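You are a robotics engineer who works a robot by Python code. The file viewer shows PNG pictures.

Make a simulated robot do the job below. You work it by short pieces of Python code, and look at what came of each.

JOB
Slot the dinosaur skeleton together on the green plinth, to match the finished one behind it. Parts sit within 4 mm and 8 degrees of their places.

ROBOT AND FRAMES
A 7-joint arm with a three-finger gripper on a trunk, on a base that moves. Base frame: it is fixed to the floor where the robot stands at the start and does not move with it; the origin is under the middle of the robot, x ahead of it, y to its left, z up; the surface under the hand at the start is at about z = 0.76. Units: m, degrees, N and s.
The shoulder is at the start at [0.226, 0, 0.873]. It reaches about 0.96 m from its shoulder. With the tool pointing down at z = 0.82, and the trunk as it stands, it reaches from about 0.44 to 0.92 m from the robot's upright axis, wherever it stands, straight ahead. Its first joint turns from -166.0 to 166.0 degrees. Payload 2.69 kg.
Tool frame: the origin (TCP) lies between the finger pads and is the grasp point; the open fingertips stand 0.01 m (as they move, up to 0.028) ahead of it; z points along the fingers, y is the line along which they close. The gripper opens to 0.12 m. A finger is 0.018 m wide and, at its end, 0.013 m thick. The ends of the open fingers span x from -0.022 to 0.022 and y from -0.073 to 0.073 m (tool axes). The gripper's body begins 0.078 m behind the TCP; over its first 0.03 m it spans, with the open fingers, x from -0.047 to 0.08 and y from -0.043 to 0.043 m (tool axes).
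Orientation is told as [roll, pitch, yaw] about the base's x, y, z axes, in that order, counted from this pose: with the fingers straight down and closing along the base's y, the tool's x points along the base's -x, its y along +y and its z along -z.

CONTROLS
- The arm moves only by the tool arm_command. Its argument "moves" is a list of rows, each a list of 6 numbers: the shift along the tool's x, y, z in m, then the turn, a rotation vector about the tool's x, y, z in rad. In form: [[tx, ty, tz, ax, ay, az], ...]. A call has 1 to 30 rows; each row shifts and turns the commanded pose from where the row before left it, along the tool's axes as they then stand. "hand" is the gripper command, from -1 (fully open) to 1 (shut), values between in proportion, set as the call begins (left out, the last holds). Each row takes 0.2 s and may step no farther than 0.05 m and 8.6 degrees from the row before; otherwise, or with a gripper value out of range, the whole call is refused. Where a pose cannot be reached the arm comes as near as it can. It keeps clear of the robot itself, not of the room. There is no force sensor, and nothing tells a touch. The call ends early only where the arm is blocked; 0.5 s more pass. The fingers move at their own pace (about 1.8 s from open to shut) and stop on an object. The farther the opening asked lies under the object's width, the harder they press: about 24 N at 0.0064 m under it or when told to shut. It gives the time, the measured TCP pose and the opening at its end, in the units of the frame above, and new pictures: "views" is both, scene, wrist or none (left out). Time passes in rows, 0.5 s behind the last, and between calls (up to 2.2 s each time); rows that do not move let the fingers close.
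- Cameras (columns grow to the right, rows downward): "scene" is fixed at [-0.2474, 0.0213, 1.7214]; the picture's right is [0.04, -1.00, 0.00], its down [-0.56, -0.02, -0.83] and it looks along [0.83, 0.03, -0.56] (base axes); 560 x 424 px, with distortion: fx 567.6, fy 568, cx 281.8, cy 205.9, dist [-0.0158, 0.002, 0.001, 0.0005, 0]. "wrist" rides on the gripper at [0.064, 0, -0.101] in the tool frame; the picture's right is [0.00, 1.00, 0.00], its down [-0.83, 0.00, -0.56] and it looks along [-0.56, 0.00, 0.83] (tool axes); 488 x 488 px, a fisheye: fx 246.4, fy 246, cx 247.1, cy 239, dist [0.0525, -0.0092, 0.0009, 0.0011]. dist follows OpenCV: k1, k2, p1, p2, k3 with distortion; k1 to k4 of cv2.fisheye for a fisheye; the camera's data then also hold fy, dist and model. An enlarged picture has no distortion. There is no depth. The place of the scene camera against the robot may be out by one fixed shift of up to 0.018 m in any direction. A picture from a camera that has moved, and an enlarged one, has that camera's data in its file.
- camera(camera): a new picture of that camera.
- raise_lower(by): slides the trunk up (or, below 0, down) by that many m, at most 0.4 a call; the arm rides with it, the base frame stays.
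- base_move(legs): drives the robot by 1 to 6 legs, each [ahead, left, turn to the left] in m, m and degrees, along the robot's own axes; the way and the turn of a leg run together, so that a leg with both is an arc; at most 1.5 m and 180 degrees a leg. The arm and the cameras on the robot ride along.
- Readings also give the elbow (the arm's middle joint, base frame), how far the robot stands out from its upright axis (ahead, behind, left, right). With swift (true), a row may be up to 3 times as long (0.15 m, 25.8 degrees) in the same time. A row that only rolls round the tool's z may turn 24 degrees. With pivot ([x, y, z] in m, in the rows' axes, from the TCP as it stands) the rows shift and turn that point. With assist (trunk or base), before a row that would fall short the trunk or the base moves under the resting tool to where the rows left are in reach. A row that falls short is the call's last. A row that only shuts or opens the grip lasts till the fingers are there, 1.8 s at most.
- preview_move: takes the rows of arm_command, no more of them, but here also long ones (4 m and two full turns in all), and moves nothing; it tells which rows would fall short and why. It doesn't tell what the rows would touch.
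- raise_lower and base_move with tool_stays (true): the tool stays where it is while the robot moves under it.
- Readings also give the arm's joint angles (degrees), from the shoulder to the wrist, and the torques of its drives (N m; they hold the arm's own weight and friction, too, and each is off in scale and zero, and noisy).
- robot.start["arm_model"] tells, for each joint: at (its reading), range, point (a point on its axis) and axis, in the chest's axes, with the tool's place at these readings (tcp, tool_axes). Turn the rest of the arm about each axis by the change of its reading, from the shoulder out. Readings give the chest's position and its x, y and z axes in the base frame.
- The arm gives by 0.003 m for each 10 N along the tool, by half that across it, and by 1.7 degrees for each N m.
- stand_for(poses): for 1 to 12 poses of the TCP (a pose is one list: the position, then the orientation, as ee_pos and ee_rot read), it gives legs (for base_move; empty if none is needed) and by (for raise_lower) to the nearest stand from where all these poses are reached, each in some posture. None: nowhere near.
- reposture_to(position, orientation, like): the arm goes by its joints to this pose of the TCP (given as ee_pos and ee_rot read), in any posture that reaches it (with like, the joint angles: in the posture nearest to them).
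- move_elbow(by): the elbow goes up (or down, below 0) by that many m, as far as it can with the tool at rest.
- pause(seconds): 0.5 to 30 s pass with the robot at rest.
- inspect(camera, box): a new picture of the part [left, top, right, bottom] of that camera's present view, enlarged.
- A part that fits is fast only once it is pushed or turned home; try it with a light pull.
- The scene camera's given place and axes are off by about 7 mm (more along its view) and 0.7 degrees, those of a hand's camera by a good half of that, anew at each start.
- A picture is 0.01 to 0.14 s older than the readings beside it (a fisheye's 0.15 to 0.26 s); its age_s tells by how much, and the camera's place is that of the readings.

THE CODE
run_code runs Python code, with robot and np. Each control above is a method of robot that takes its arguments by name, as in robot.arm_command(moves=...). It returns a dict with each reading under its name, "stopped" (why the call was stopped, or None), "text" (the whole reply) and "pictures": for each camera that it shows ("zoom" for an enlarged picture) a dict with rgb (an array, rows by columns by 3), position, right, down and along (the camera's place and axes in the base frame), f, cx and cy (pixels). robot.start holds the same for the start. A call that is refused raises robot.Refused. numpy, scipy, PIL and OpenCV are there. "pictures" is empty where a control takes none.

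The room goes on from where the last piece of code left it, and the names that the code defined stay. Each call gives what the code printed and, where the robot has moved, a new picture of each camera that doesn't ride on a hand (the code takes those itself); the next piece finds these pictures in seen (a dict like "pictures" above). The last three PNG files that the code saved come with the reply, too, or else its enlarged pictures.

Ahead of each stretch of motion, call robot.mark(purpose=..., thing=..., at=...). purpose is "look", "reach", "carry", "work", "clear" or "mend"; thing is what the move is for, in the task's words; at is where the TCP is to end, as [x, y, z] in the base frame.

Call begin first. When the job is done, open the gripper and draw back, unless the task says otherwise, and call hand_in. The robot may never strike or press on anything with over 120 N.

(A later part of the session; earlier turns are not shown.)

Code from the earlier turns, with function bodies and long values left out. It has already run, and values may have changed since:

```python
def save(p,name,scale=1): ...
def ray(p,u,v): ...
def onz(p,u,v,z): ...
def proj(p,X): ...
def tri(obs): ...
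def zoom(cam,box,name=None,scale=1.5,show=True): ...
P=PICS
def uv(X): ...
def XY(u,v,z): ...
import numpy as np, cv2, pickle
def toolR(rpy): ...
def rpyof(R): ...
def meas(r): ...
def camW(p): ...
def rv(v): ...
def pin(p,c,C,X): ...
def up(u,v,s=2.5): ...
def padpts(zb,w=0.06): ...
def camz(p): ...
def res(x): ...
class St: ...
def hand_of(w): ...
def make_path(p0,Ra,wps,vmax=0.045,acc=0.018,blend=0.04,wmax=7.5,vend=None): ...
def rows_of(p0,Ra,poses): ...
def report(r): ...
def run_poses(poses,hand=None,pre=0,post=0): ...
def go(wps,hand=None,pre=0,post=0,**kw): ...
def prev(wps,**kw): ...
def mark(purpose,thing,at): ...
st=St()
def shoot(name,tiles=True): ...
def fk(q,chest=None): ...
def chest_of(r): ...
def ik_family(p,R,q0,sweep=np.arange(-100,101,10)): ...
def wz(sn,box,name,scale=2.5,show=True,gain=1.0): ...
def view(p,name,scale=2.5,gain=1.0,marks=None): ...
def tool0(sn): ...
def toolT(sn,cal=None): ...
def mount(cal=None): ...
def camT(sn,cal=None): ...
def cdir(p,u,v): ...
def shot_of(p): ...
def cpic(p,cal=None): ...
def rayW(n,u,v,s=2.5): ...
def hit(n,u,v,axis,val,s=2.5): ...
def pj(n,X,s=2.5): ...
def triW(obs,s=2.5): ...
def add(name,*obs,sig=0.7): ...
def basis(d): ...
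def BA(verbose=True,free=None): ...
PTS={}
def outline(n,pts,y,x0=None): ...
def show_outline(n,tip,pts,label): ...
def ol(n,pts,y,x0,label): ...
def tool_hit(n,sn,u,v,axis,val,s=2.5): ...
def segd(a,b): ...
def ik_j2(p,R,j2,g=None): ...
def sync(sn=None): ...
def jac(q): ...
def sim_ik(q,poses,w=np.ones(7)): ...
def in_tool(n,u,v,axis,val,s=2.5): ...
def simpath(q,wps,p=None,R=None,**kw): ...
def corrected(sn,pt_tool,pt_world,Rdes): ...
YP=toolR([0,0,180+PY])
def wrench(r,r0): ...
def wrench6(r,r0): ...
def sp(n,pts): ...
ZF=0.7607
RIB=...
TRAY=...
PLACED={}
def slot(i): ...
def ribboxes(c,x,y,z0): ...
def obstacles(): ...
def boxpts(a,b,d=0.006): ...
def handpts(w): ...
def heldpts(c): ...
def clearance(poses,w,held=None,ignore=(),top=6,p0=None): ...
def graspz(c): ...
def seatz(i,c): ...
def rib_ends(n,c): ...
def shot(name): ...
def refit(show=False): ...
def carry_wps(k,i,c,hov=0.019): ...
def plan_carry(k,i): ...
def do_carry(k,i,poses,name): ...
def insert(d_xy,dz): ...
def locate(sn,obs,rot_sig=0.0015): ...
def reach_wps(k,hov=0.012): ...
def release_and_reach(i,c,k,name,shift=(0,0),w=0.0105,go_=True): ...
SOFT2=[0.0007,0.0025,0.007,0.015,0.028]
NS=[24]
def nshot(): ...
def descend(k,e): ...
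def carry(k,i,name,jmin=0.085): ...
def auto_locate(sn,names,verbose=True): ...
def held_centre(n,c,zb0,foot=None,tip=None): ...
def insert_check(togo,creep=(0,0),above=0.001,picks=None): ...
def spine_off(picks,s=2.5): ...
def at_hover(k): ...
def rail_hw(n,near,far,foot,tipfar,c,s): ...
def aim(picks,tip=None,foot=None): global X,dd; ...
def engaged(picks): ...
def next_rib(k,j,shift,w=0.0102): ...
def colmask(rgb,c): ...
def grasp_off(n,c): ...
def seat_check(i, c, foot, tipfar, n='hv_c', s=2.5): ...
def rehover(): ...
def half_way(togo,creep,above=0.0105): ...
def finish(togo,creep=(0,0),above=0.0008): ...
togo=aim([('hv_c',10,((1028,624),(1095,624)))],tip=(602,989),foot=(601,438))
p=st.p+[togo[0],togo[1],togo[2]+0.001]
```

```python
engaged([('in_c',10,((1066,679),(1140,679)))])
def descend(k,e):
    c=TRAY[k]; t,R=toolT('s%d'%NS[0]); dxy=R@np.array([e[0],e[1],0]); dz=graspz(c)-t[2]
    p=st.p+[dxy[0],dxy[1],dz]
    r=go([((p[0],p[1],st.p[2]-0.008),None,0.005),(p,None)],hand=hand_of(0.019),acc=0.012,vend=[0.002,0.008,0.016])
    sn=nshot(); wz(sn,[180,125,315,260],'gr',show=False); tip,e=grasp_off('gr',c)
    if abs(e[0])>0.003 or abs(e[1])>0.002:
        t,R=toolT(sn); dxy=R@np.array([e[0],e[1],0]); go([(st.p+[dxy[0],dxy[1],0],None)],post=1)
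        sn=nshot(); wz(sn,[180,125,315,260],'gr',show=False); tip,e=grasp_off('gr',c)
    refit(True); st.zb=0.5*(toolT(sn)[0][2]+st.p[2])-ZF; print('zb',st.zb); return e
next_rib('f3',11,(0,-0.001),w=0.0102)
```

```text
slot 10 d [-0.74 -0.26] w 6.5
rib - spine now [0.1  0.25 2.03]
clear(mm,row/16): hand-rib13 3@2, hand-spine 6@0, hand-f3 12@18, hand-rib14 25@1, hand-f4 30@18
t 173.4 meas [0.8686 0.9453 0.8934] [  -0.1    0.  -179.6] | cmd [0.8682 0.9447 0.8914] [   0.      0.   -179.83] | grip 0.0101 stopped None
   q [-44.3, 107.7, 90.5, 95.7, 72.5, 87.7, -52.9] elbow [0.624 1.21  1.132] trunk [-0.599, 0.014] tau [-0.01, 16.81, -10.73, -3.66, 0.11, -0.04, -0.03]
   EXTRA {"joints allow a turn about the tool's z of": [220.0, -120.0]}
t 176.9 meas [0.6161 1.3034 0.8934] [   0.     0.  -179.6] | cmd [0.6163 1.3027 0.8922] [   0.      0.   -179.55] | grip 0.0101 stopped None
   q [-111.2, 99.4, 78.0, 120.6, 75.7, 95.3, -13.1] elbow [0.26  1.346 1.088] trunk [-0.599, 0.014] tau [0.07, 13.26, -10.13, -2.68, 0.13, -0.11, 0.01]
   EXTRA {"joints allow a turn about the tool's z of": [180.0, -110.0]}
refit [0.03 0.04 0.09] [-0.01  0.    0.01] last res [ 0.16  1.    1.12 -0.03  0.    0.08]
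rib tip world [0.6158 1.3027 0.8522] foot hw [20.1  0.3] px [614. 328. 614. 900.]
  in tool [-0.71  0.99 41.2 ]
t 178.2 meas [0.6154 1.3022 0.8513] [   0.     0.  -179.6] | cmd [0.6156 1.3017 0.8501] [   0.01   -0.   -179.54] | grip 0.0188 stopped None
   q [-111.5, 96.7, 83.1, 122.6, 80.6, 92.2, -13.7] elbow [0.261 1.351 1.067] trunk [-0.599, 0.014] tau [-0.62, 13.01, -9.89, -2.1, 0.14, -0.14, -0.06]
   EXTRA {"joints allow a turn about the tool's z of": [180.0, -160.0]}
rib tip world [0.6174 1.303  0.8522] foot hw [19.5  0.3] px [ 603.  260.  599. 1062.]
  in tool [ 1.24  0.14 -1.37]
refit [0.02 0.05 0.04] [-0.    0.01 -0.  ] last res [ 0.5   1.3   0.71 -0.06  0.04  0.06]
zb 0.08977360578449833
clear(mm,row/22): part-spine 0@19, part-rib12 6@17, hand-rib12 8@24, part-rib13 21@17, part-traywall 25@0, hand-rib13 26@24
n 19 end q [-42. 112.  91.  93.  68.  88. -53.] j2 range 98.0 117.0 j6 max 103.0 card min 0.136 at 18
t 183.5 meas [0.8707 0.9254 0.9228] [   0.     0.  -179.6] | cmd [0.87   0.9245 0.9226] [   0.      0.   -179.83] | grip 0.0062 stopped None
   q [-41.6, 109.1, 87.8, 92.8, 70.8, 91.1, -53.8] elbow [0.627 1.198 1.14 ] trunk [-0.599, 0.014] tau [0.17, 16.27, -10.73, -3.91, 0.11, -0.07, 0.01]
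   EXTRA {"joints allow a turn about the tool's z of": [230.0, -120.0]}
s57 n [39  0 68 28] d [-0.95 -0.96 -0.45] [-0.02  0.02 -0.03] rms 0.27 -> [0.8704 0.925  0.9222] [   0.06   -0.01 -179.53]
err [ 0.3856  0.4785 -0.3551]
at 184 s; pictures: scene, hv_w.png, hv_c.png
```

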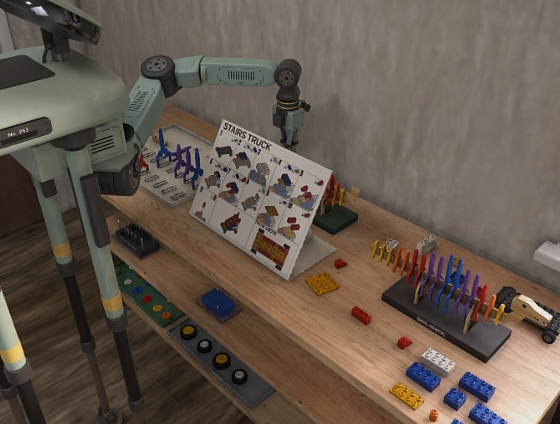

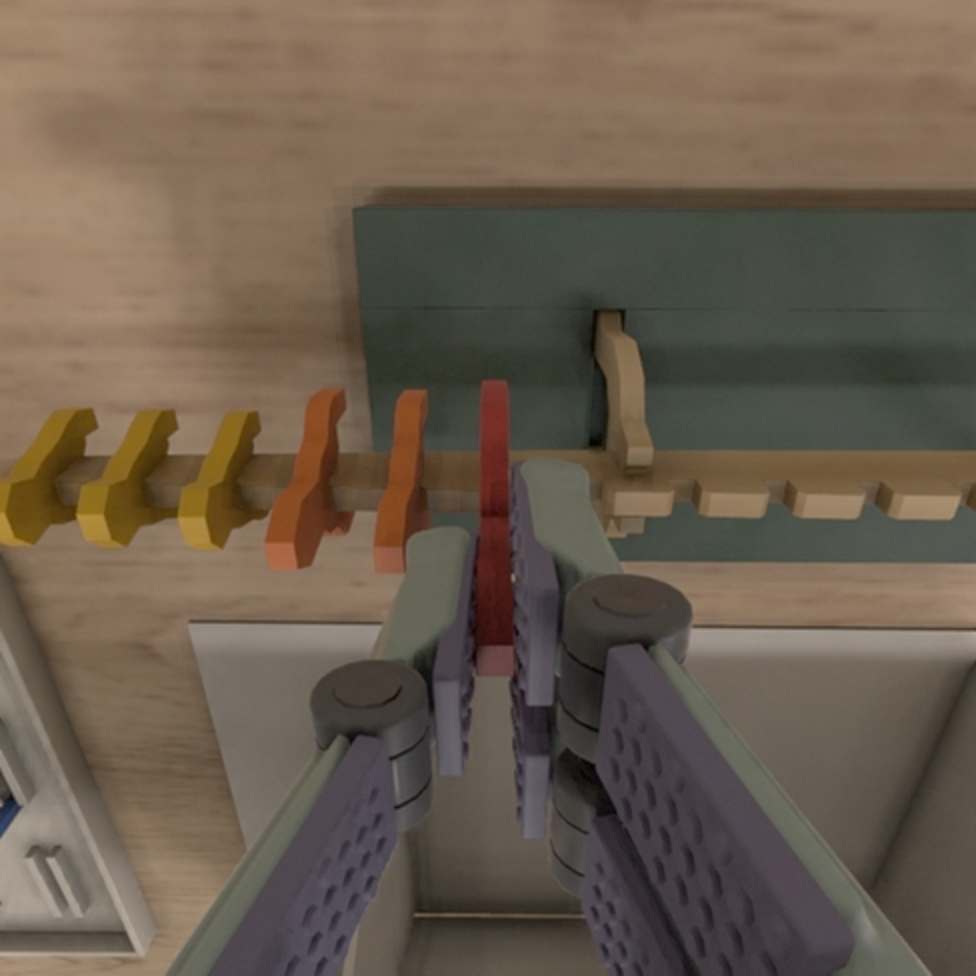

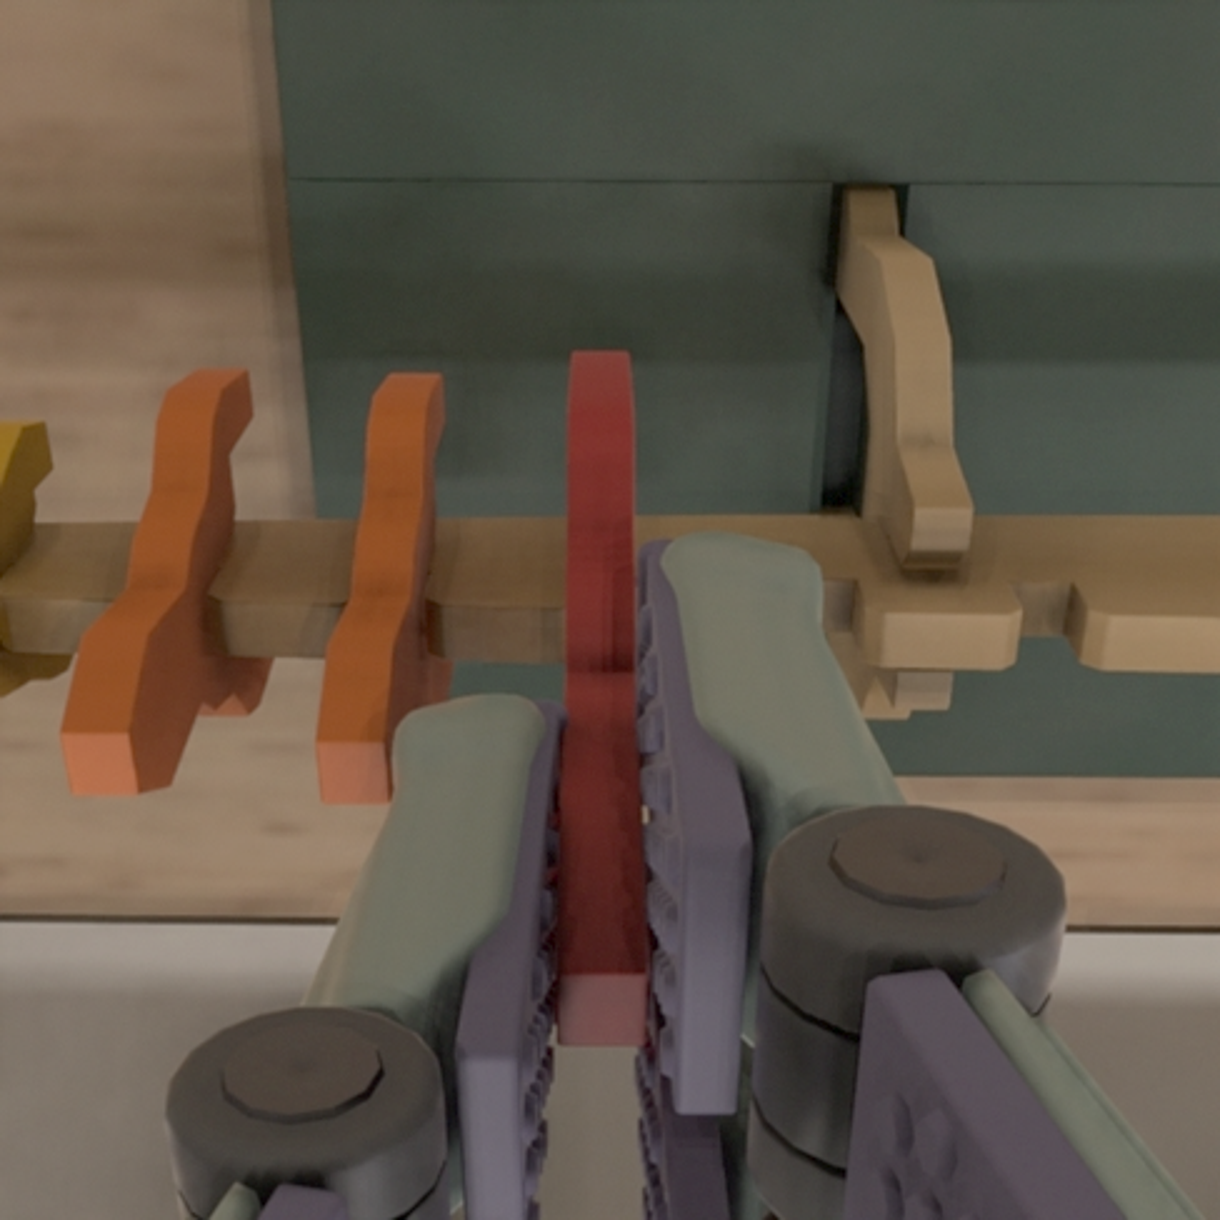

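```python
togo=aim([('hv_c',9,((1008,581),(1072,581)))],tip=(602,1044),foot=(600,351))
seat_check(12,'O',(415,373),(355,802)); seat_check(13,'O',(222,370),(104,795))
if np.abs(togo[:2]).max()<0.004:
    insert_check(togo,creep=(-0.0001,-0.0001),above=0.0002)
    view(P['in_c'],'in_c',2.5,1.5)
```

```text
px foot [600. 352.] tip [ 602. 1044.] | foot [ 0.38 -0.45 88.59] tip [ 0.31  0.26 -2.91]
slot 9 d [-0.42 -0.24] w 6.5
to go [ -1.74  -0.84 -20.56] hover err [ 0.39  0.48 -0.36]
rib 12 foot [-1.2 -0.2] tip [-0.8 -0.3] (if seated)
rib 13 foot [-1.3 -0.4] tip [-0.8 -0.4] (if seated)
t 185.1 meas [0.8682 0.9252 0.9031] [   0.     0.  -179.6] | cmd [0.8684 0.9238 0.9022] [   0.      0.   -179.83] | grip 0.0062 stopped None
   q [-41.8, 107.7, 89.2, 94.4, 72.2, 89.4, -54.6] elbow [0.631 1.197 1.13 ] trunk [-0.599, 0.014] tau [-0.65, 16.44, -10.71, -3.4, 0.17, -0.03, -0.05]
   EXTRA {"joints allow a turn about the tool's z of": [230.0, -120.0]}
force [ 1.4 -1.2 -0.6]
s58 n [27  0 62 25] d [ 0.1  -0.58 -0.64] [-0.   -0.   -0.05] rms 0.26 -> [0.8688 0.9252 0.9021] [   0.03   -0.02 -179.5 ]
rib against the slot as it stood (mm) [0.17 1.13 0.38] cmd err [ 0.47  1.48 -0.18]
at 185 s; pictures: scene, in_c.png
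```

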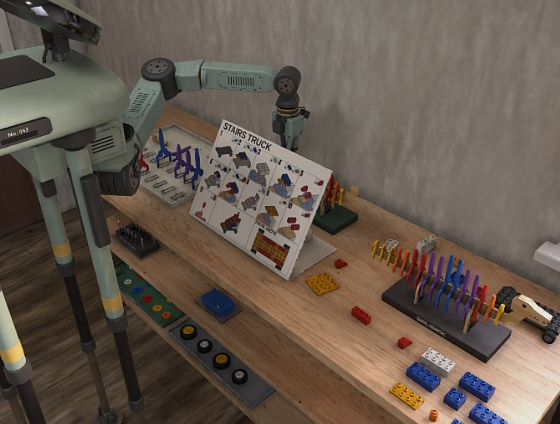

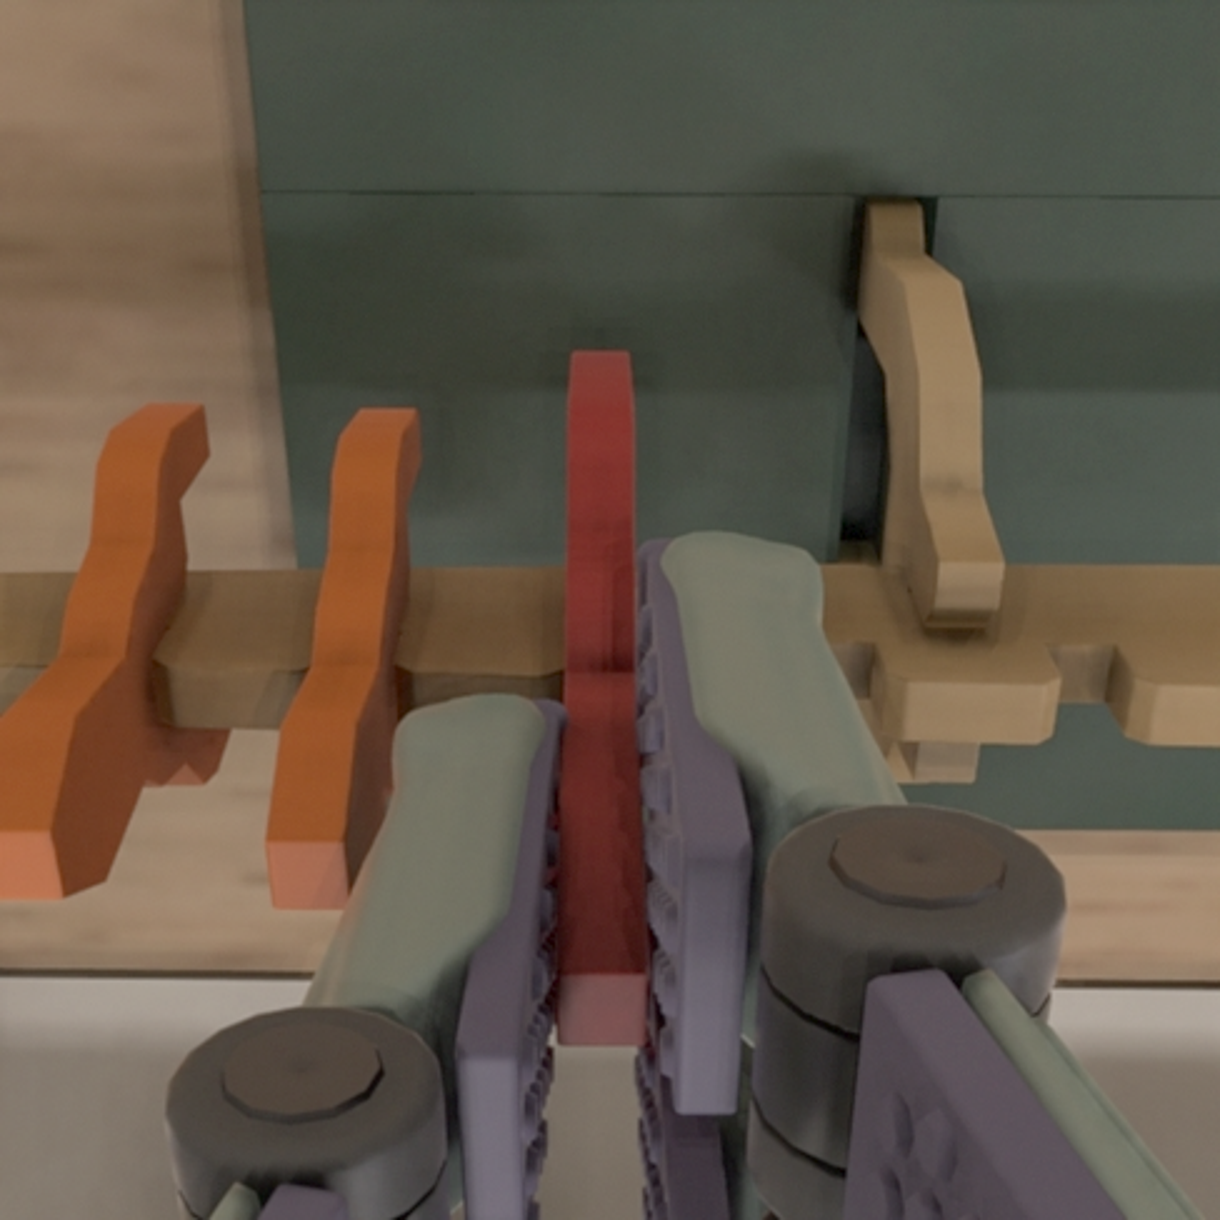

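```python
engaged([('in_c',9,((1046,645),(1118,645)))])
next_rib('f4',10,(0,-0.001),w=0.0102)
```

```text
slot 9 d [-0.7   0.58] w 6.6
rib - spine now [0.46 0.32 0.38]
clear(mm,row/18): hand-rib12 3@1, hand-f4 12@20, hand-spine 13@0, hand-legs 24@0, hand-rib13 25@1
t 186.1 meas [0.8681 0.9244 0.9026] [   0.     0.  -179.6] | cmd [0.8684 0.9228 0.9022] [   0.      0.   -179.83] | grip 0.01 stopped None
   q [-41.7, 107.7, 89.2, 94.5, 72.2, 89.3, -54.8] elbow [0.633 1.2   1.133] trunk [-0.599, 0.014] tau [-0.46, 17.1, -10.21, -4.13, 0.12, -0.02, -0.02]
   EXTRA {"joints allow a turn about the tool's z of": [230.0, -120.0]}
t 190.0 meas [0.6162 1.3517 0.8932] [  -0.1    0.  -179.6] | cmd [0.6155 1.3514 0.8922] [   0.      0.   -179.55] | grip 0.01 stopped None
   q [-112.0, 100.5, 80.7, 113.6, 76.6, 94.2, -4.9] elbow [0.253 1.348 1.093] trunk [-0.599, 0.014] tau [0.23, 14.47, -10.13, -2.69, 0.07, -0.1, -0.03]
   EXTRA {"joints allow a turn about the tool's z of": [180.0, -100.0]}
refit [0.03 0.05 0.02] [-0.    0.01  0.  ] last res [0.81 0.45 0.52 0.06 0.06 0.11]
rib tip world [0.6166 1.3504 0.8522] foot hw [19.9  0.4] px [619. 320. 621. 892.]
  in tool [ 0.24  1.5  40.54]
t 191.3 meas [0.6169 1.3499 0.8501] [   0.     0.  -179.6] | cmd [0.6158 1.35   0.8507] [   0.     -0.01 -179.55] | grip 0.0188 stopped None
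   q [-112.0, 97.7, 85.3, 115.3, 80.9, 91.0, -5.8] elbow [0.254 1.35  1.076] trunk [-0.599, 0.014] tau [-0.32, 14.06, -10.63, -1.98, 0.18, -0.12, -0.03]
   EXTRA {"joints allow a turn about the tool's z of": [170.0, -160.0]}
rib tip world [0.617  1.3512 0.8522] foot hw [19.7  0.4] px [ 598.  278.  592. 1090.]
  in tool [-0.29 -0.24 -1.91]
refit [ 0.05  0.04 -0.02] [-0. -0. -0.] last res [ 1.37  0.99 -0.38 -0.06  0.06  0.09]
zb 0.08977603769053288
clear(mm,row/24): part-spine 0@21, hand-rib11 3@22, part-legs 5@26, part-rib11 6@19, part-traywall 25@0, hand-rib12 26@26
n 21 end q [-39. 113.  92.  92.  67.  87. -54.] j2 range 99.0 119.0 j6 max 103.0 card min 0.139 at 20
NOT RUN [('part', 'rib11')] 24
at 191 s; pictures: scene, 361_zoom.png, 364_zoom.png
```

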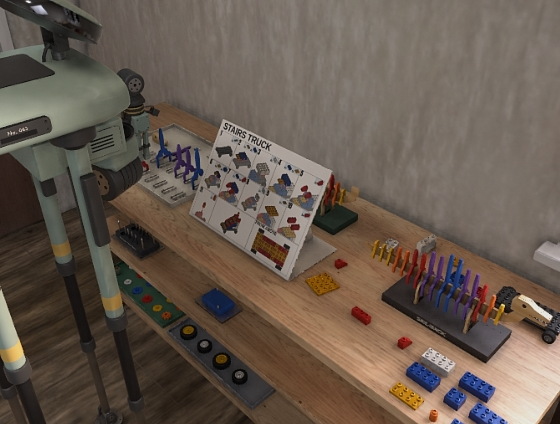

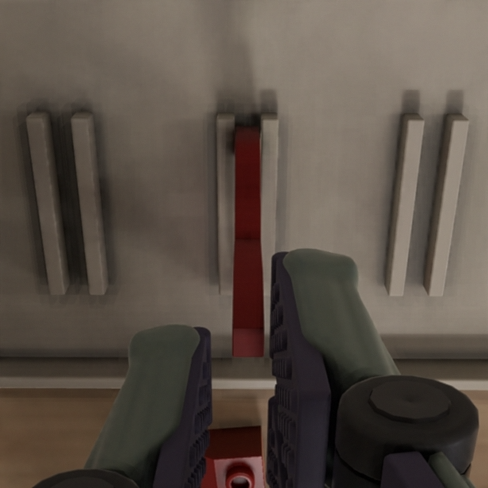

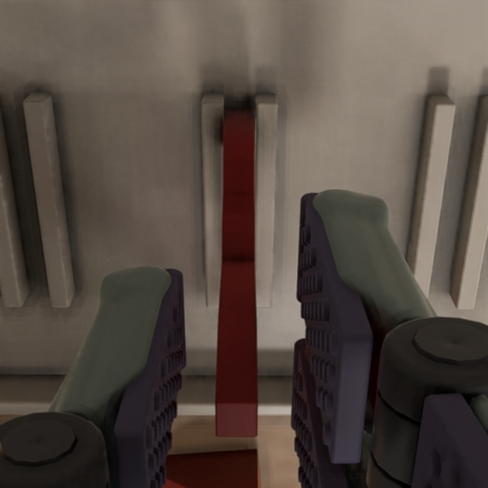

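```python
def carry_wps(k,i,c,hov=0.019):
    r=RIB[c]; drop=0.026-r['g']+r['h']; s=slot(i); p=st.p
    ahead=[RIB[cc]['h'] for kk,cc in TRAY.items() if kk!=k and kk[0]=='b' and p[1]-0.21<PTS[kk][1]<p[1]+0.06] if k[0]=='f' else []
    over=[slot(j)[2]+RIB[cc]['h']-RIB[cc]['s'] for j,cc in PLACED.items() if j>i]+[0.862]
    z2=max(max(over)+0.034+drop,seatz(i,c)+hov+0.03)
    z1=max(ZF+max(ahead+[0.04])+0.025+drop,z2-0.03)
    return [((p[0],p[1],z1),None,0.025 if k[0]=='f' else 0.05),((0.86,max(p[1]-0.12,1.14),max(z1,z2) if k[0]=='f' else z2),YP,0.09),((s[0],s[1],z2),YP,0.02),((s[0],s[1],seatz(i,c)+hov),None)]
w=carry_wps('f4',10,'R'); poses=make_path(st.p,st.R,w,vend=SOFT2); print([np.round(p[0],3).tolist() for p in poses[-12:]])
cl=clearance(poses,0.006,heldpts('R'),ignore=('f4',))
```

```text
[[0.863, 1.118, 1.029], [0.865, 1.074, 1.029], [0.866, 1.031, 1.029], [0.867, 0.987, 1.029], [0.869, 0.943, 1.029], [0.87, 0.904, 1.019], [0.87, 0.902, 0.975], [0.87, 0.902, 0.948], [0.87, 0.902, 0.933], [0.87, 0.902, 0.927], [0.87, 0.902, 0.924], [0.87, 0.902, 0.924]]
clear(mm,row/24): part-spine 0@21, hand-rib11 3@22, part-legs 5@26, part-rib11 11@19, part-traywall 25@0, hand-rib12 26@26
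at 191 s; pictures: none, as the robot has not moved
```

```python
def show_hover():
    view(P['hv_w'],'hv_w',2,1.5); view(P['hv_c'],'hv_c',2.5,1.5); t,R=auto_locate('s%d'%NS[0],['hv_c','hv_w']); st.log[-1][2]['avg']=(t,R); print('err',(t-st.p)*1000)
if carry('f4',10,'red rib'): show_hover()
```

```text
clear(mm,row/24): part-spine 0@21, hand-rib11 3@22, part-legs 5@26, part-rib11 11@19, part-traywall 25@0, hand-rib12 26@26
n 21 end q [-39. 113.  92.  92.  67.  87. -54.] j2 range 99.0 120.0 j6 max 103.0 card min 0.14 at 20
t 197.6 meas [0.8701 0.9015 0.9249] [   0.     0.  -179.6] | cmd [0.8701 0.9025 0.9235] [   0.      0.   -179.83] | grip 0.0062 stopped None
   q [-38.7, 108.9, 87.9, 92.1, 71.0, 91.3, -56.0] elbow [0.636 1.179 1.14 ] trunk [-0.599, 0.014] tau [-0.21, 16.32, -10.77, -3.54, 0.12, -0.06, 0.06]
   EXTRA {"joints allow a turn about the tool's z of": [230.0, -120.0]}
s61 n [44  0 50 28] d [-0.19  0.67 -1.25] [ 0.02 -0.02 -0.05] rms 0.26 -> [0.8701 0.9025 0.9237] [   0.02    0.   -179.49]
err [0.0362 0.0222 0.2088]
at 198 s; pictures: scene, hv_w.png, hv_c.png
```

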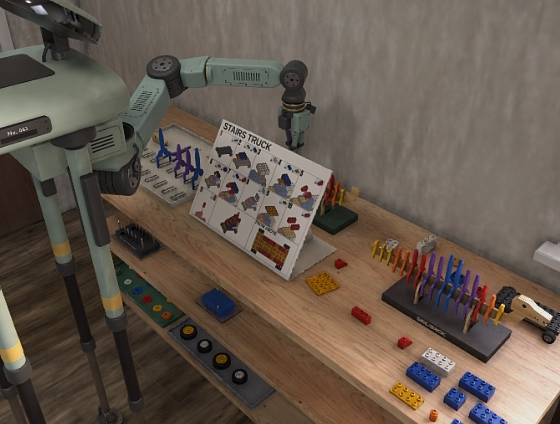

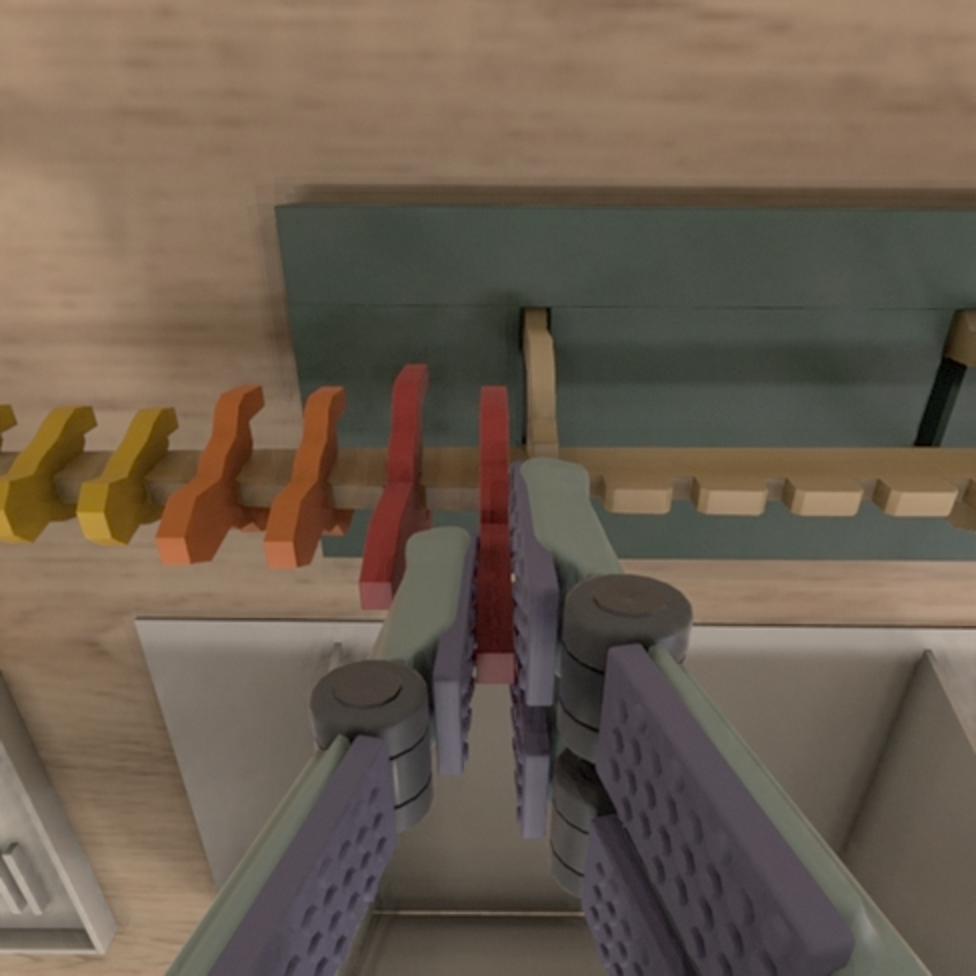

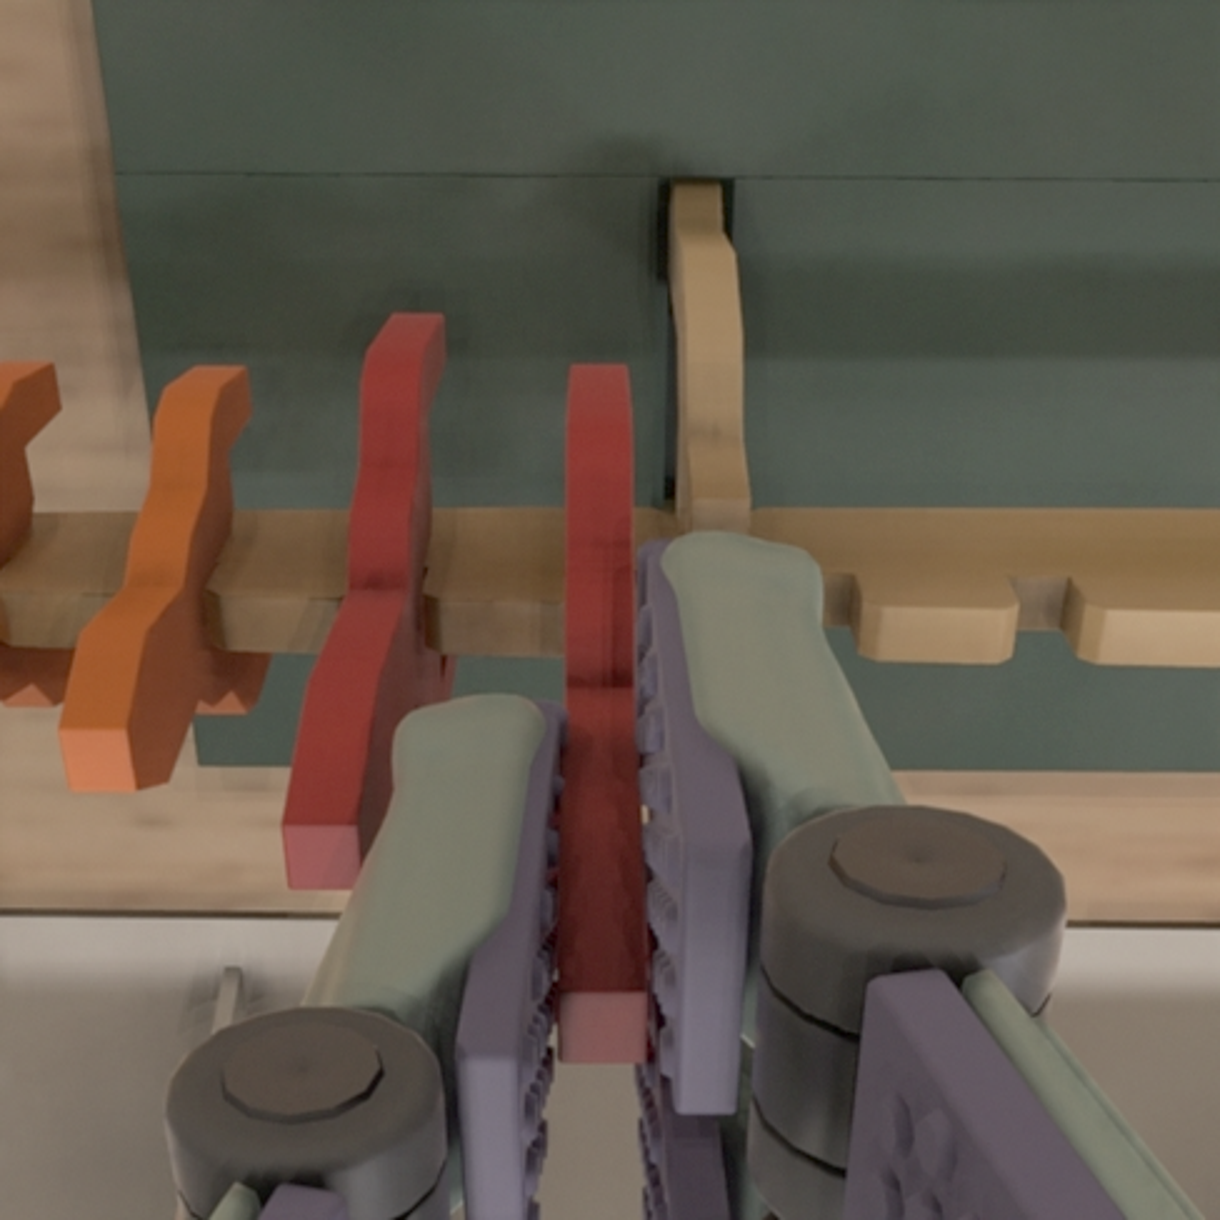

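```python
togo=aim([('hv_c',8,((1007,576),(1071,576)))],tip=(602,1063),foot=(598,364))
seat_check(11,'R',(418,313),(321,888))
p=st.p+[togo[0],togo[1],togo[2]+0.001]
cl=clearance([(p,st.R)],0.006); clearance([(p+[0,-0.001,0],st.R)],0.0102)
print(hit('hv_c',356,826,2,0.9046,2.5),hit('hv_c',285,826,2,0.9046,2.5))
```

```text
px foot [598. 364.] tip [ 602. 1064.] | foot [-0.85 -0.66 88.27] tip [-1.04  0.26 -3.23]
slot 8 d [-0.46 -0.64] w 6.6
to go [ -0.17  -0.95 -21.44] hover err [0.04 0.02 0.21]
rib 11 foot [-0.6 -0.3] tip [-0.4 -0.1] (if seated)
clear(mm,row/1): hand-rib11 3@0, hand-spine 14@3, hand-legs 24@3, hand-rib12 25@1, hand-wall 38@0, hand-rib13 47@1
clear(mm,row/1): hand-rib11 1@0, hand-spine 14@3, hand-legs 24@3, hand-rib12 24@1, hand-wall 38@0, hand-rib13 46@1
[0.8718 0.9212 0.9046] [0.8718 0.9267 0.9046]
at 198 s; pictures: none, as the robot has not moved
```

```python
insert_check(togo,creep=(0.0002,0.0005),above=0.0006)
view(P['in_c'],'in_c',2.5,1.5)
```

```text
t 199.2 meas [0.8701 0.9015 0.9031] [   0.     0.  -179.6] | cmd [0.8697 0.901  0.9027] [   0.      0.   -179.83] | grip 0.0062 stopped None
   q [-38.7, 107.0, 88.8, 93.1, 72.9, 90.2, -56.6] elbow [0.641 1.179 1.127] trunk [-0.599, 0.014] tau [-0.34, 16.81, -10.7, -3.81, 0.1, 0.01, 0.05]
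   EXTRA {"joints allow a turn about the tool's z of": [230.0, -120.0]}
force [-0.2 -0.5 -0.7]
s62 n [28  0 49 35] d [-0.21  0.31  0.16] [-0.03  0.   -0.07] rms 0.32 -> [0.87   0.9019 0.9032] [   0.06   -0.05 -179.52]
rib against the slot as it stood (mm) [0.03 0.3  0.97] cmd err [0.32 0.86 0.58]
at 199 s; pictures: scene, in_c.png
```

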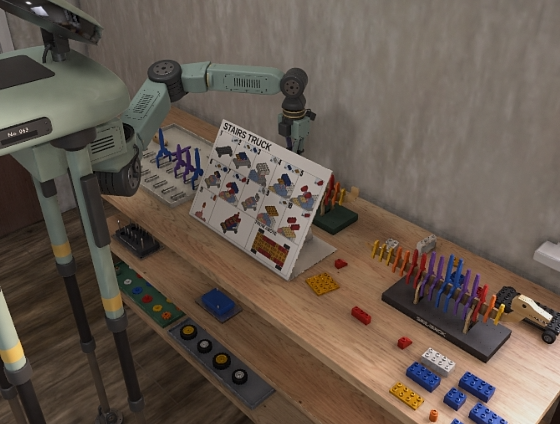

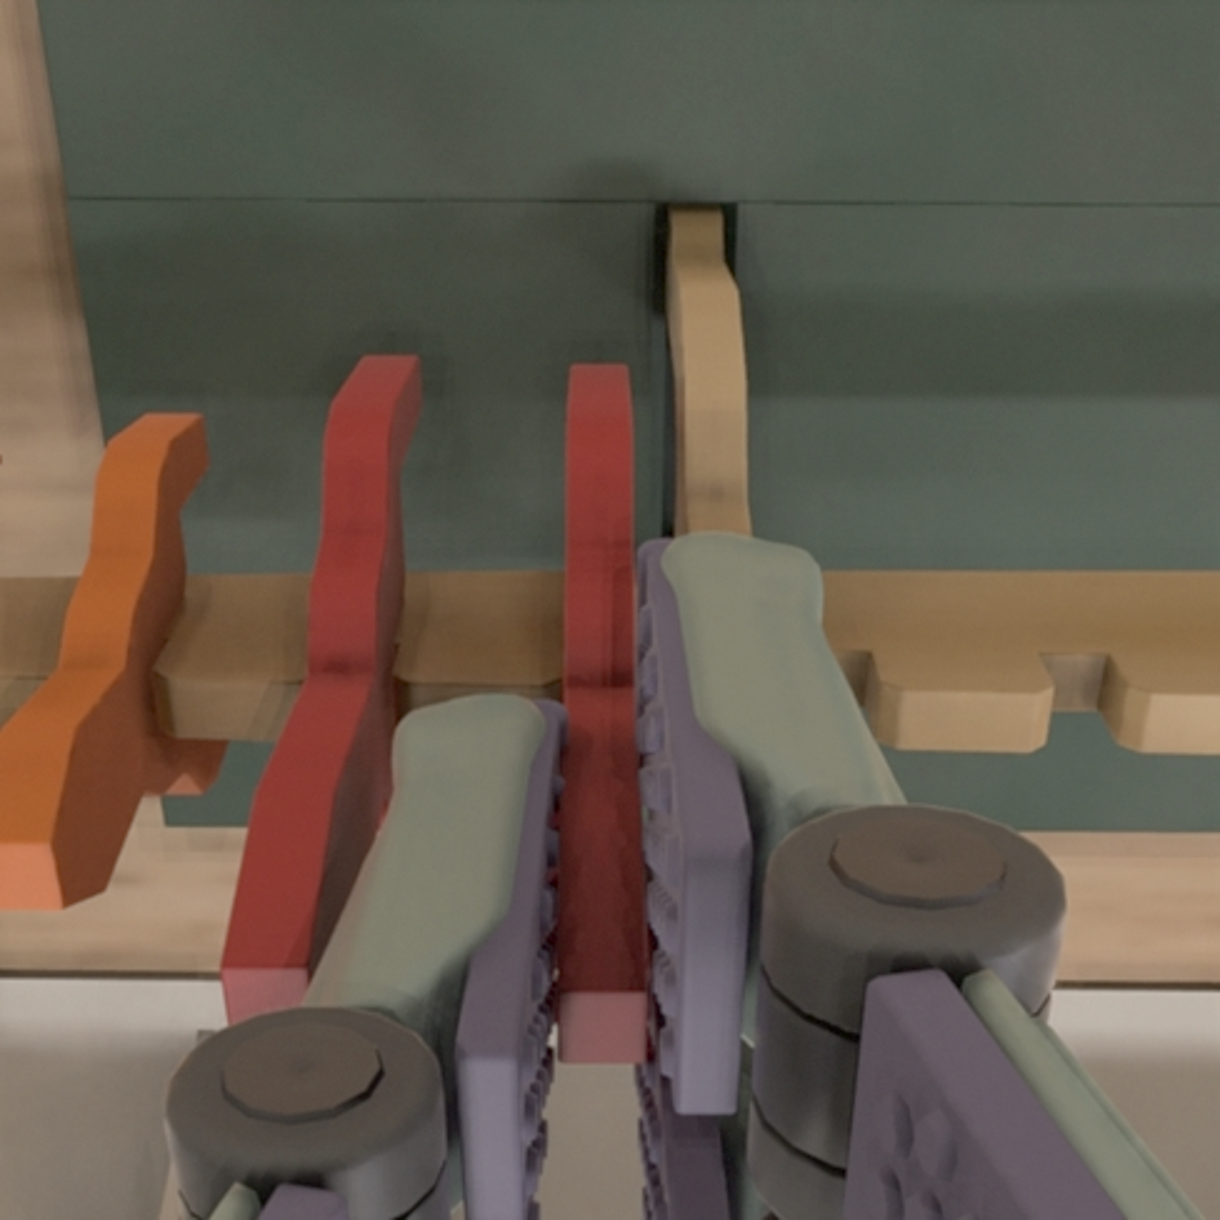

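```python
engaged([('in_c',8,((1039,655),(1111,655)))])
hp=handpts(0.006); print(type(hp),np.shape(hp))
hp=np.array(hp)
for z0 in np.arange(0.026,-0.05,-0.004):
    m=(np.abs(hp[:,2]-z0)<0.002)&(np.abs(hp[:,0])<0.025)
    if m.any(): print('up from tip %.0f mm: y from %.1f to %.1f'%((0.026-z0)*1000,hp[m,1].min()*1000,hp[m,1].max()*1000))
print(graspz('P'),seatz(9,'P'),graspz('B'),seatz(7,'B'))
sn='s%d'%NS[0]; wz(sn,[150,170,345,330],'fing',gain=1.6,show=False); view(P['fing'],'fing',2.5,1.6)
```

```text
slot 8 d [-0.8  -0.44] w 6.7
rib - spine now [0.38 0.09 0.97]
<class 'numpy.ndarray'> (2128, 3)
up from tip 4 mm: y from -16.0 to 16.0
up from tip 8 mm: y from -16.0 to 16.0
up from tip 16 mm: y from -16.0 to 16.0
up from tip 20 mm: y from -16.0 to 16.0
up from tip 24 mm: y from -16.0 to 16.0
up from tip 32 mm: y from -16.0 to 16.0
up from tip 36 mm: y from -16.0 to 16.0
up from tip 40 mm: y from -24.0 to 24.0
up from tip 44 mm: y from -24.0 to 24.0
up from tip 48 mm: y from -24.0 to 24.0
up from tip 52 mm: y from -24.0 to 24.0
up from tip 56 mm: y from -34.0 to 34.0
up from tip 64 mm: y from -34.0 to 34.0
up from tip 68 mm: y from -34.0 to 34.0
0.8712000000000001 0.9166000000000001 0.8892000000000001 0.9301999999999999
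at 199 s; pictures: fing.png
```

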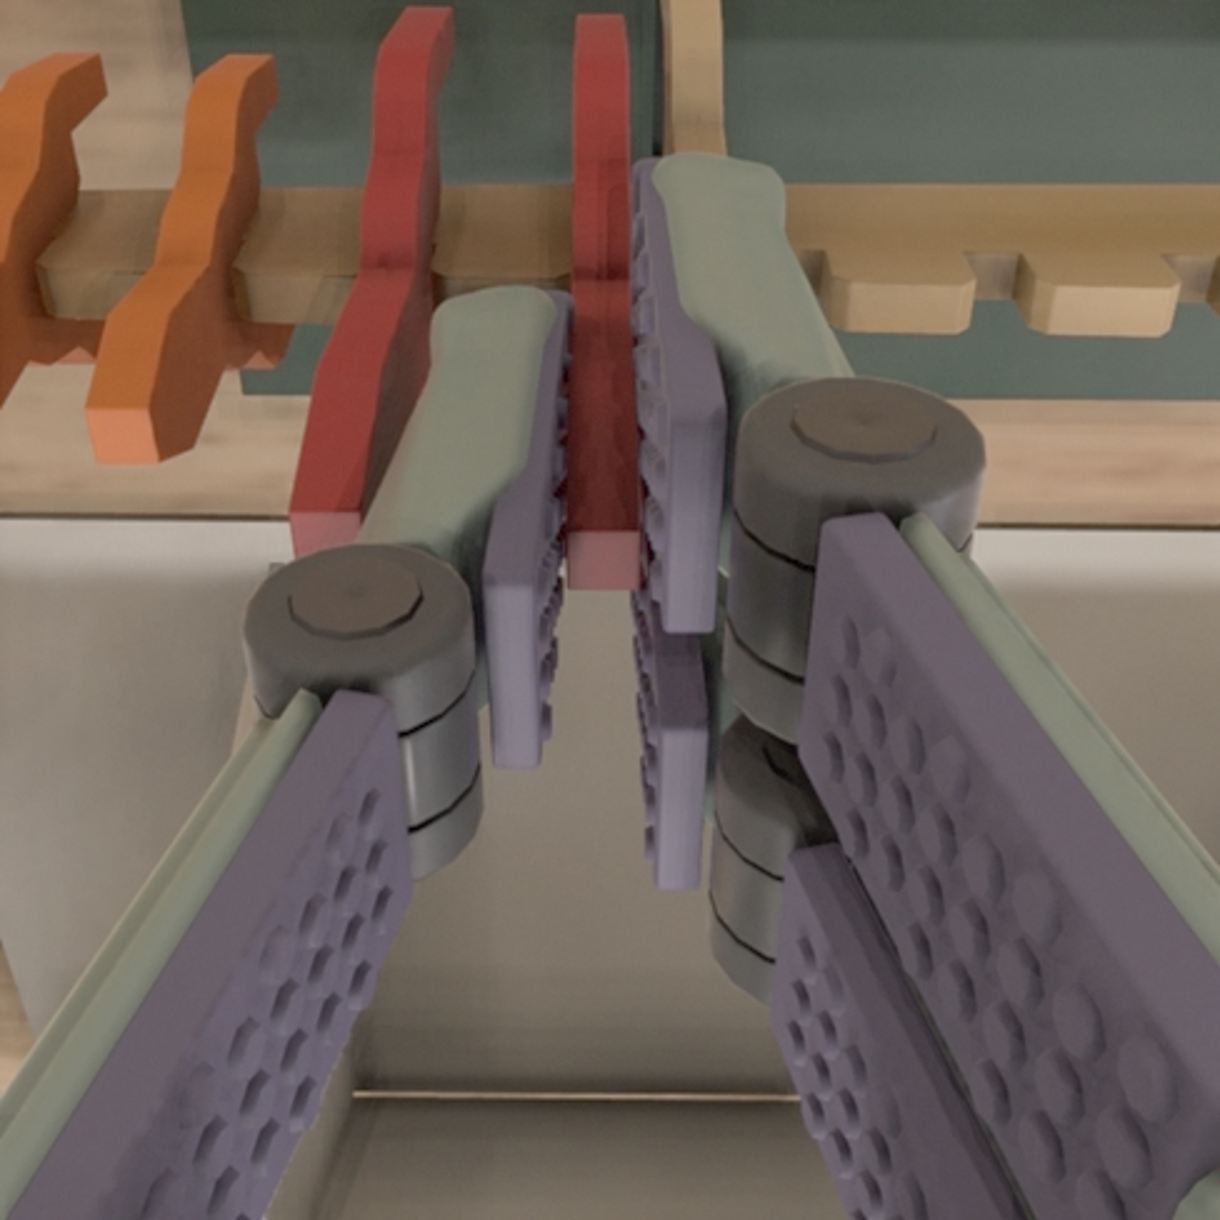

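```python
def th(n,u,v,axis,val,s=2.5):
    c0,C0=mount(); dd=C0@cdir(P[n],*up(u,v,s) if False else ((u/s-0.5),(v/s-0.5))); return c0+dd*(val-c0[axis])/dd[axis]
for x in (0.004,0.007):
  print('x',x)
  for pt in [(432,320),(428,375),(400,445),(375,505),(360,540),(245,615),(355,598)]:
    q=th('fing',*pt,0,x if pt!=(355,598) else 0.010); print(pt,'y %.1f up %.1f'%(q[1]*1000,(0.026-q[2])*1000))
print('right')
for pt in [(785,190),(787,230),(820,305),(852,372),(985,455),(865,422)]:
    q=th('fing',*pt,0,0.018 if pt!=(865,422) else 0.023); print(pt,'y %.1f up %.1f'%(q[1]*1000,(0.026-q[2])*1000))
```

```text
x 0.004
(432, 320) y -16.9 up -5.0
(428, 375) y -16.0 up 6.8
(400, 445) y -17.0 up 19.7
(375, 505) y -17.8 up 29.2
(360, 540) y -18.2 up 34.1
(245, 615) y -24.9 up 43.6
(355, 598) y -15.6 up 49.8
x 0.007
(432, 320) y -16.0 up 1.4
(428, 375) y -15.2 up 12.7
(400, 445) y -16.1 up 24.9
(375, 505) y -16.8 up 33.9
(360, 540) y -17.3 up 38.6
(245, 615) y -23.6 up 47.6
(355, 598) y -15.6 up 49.8
right
(785, 190) y 16.8 up -3.2
(787, 230) y 16.0 up 6.7
(820, 305) y 17.0 up 22.2
(852, 372) y 17.9 up 33.5
(985, 455) y 24.7 up 45.1
(865, 422) y 15.9 up 49.8
at 199 s; pictures: none, as the robot has not moved
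```

```python
RIB['P']['g']=0.022; RIB['B']['g']=0.022
next_rib('f6',9,(0,-0.0013),w=0.0102)
view(P['gr'],'gr',2.5,1.3)
```

```text
clear(mm,row/20): hand-rib11 4@2, hand-f6 12@22, hand-spine 13@0, hand-legs 23@0, hand-rib12 26@1
t 200.2 meas [0.8708 0.9015 0.9026] [  0.2  -0.2 179.9] | cmd [0.8697 0.8997 0.9027] [   0.      0.   -179.83] | grip 0.0101 stopped None
   q [-38.5, 107.0, 88.8, 93.0, 72.9, 90.2, -56.2] elbow [0.64  1.182 1.124] trunk [-0.599, 0.014] tau [-0.15, 17.51, -10.59, -3.62, 0.1, -0.03, -0.02]
   EXTRA {"joints allow a turn about the tool's z of": [230.0, -120.0]}
t 204.7 meas [0.6146 1.4513 0.9164] [   0.1    0.1 -179.6] | cmd [0.6153 1.4499 0.9162] [   0.      0.   -179.55] | grip 0.0101 stopped None
   q [-109.6, 101.6, 81.9, 95.5, 77.5, 96.8, 10.6] elbow [0.271 1.351 1.101] trunk [-0.599, 0.014] tau [0.03, 17.4, -11.69, -2.49, -0.02, 0.07, -0.01]
   EXTRA {"joints allow a turn about the tool's z of": [160.0, -120.0]}
refit [0.02 0.05 0.01] [-0.  0.  0.] last res [ 0.45  1.23  0.22 -0.08 -0.05  0.08]
rib tip world [0.6158 1.4502 0.8762] foot hw [-16.9  -0.2] px [613. 595. 613. 898.]
  in tool [-0.02  0.91 40.22]
t 206.0 meas [0.6153 1.4488 0.8794] [   0.1    0.1 -179.6] | cmd [0.6153 1.449  0.88  ] [   0.     -0.   -179.55] | grip 0.0186 stopped None
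   q [-109.8, 99.1, 84.6, 97.1, 80.2, 94.1, 9.9] elbow [0.271 1.352 1.086] trunk [-0.599, 0.014] tau [-0.4, 16.39, -10.86, -2.53, 0.12, -0.04, 0.05]
   EXTRA {"joints allow a turn about the tool's z of": [160.0, -170.0]}
rib tip world [0.616  1.4484 0.8762] foot hw [17.2 -0. ] px [ 613.  225.  611. 1028.]
  in tool [0.5  0.84 3.37]
refit [ 0.01  0.01 -0.02] [-0. -0. -0.] last res [ 0.2   0.27 -0.4  -0.11 -0.07  0.07]
zb 0.11906365379031636
clear(mm,row/27): part-spine 0@23, part-legs 5@24, part-rib10 11@22, hand-rib10 12@29, part-traywall 21@0, hand-rib11 28@29
n 24 end q [-36. 115.  91.  90.  65.  89. -55.] j2 range 100.0 122.0 j6 max 107.0 card min 0.153 at 23
t 212.4 meas [0.8705 0.8822 0.9453] [   0.1    0.1 -179.6] | cmd [0.8701 0.8805 0.9446] [   0.      0.   -179.83] | grip 0.0062 stopped None
   q [-35.6, 109.5, 85.9, 89.5, 70.5, 93.9, -57.2] elbow [0.648 1.164 1.142] trunk [-0.599, 0.014] tau [-0.57, 16.73, -10.88, -3.78, 0.07, -0.03, 0.04]
   EXTRA {"joints allow a turn about the tool's z of": [230.0, -120.0]}
s65 n [47  0 25 32] d [-0.28 -0.55 -1.27] [-0.   -0.01 -0.01] rms 0.27 -> [0.8708 0.8819 0.9439] [   0.09    0.1  -179.49]
err [ 0.631   1.352  -0.7159]
at 212 s; pictures: scene, hv_w.png, hv_c.png, gr.png
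```

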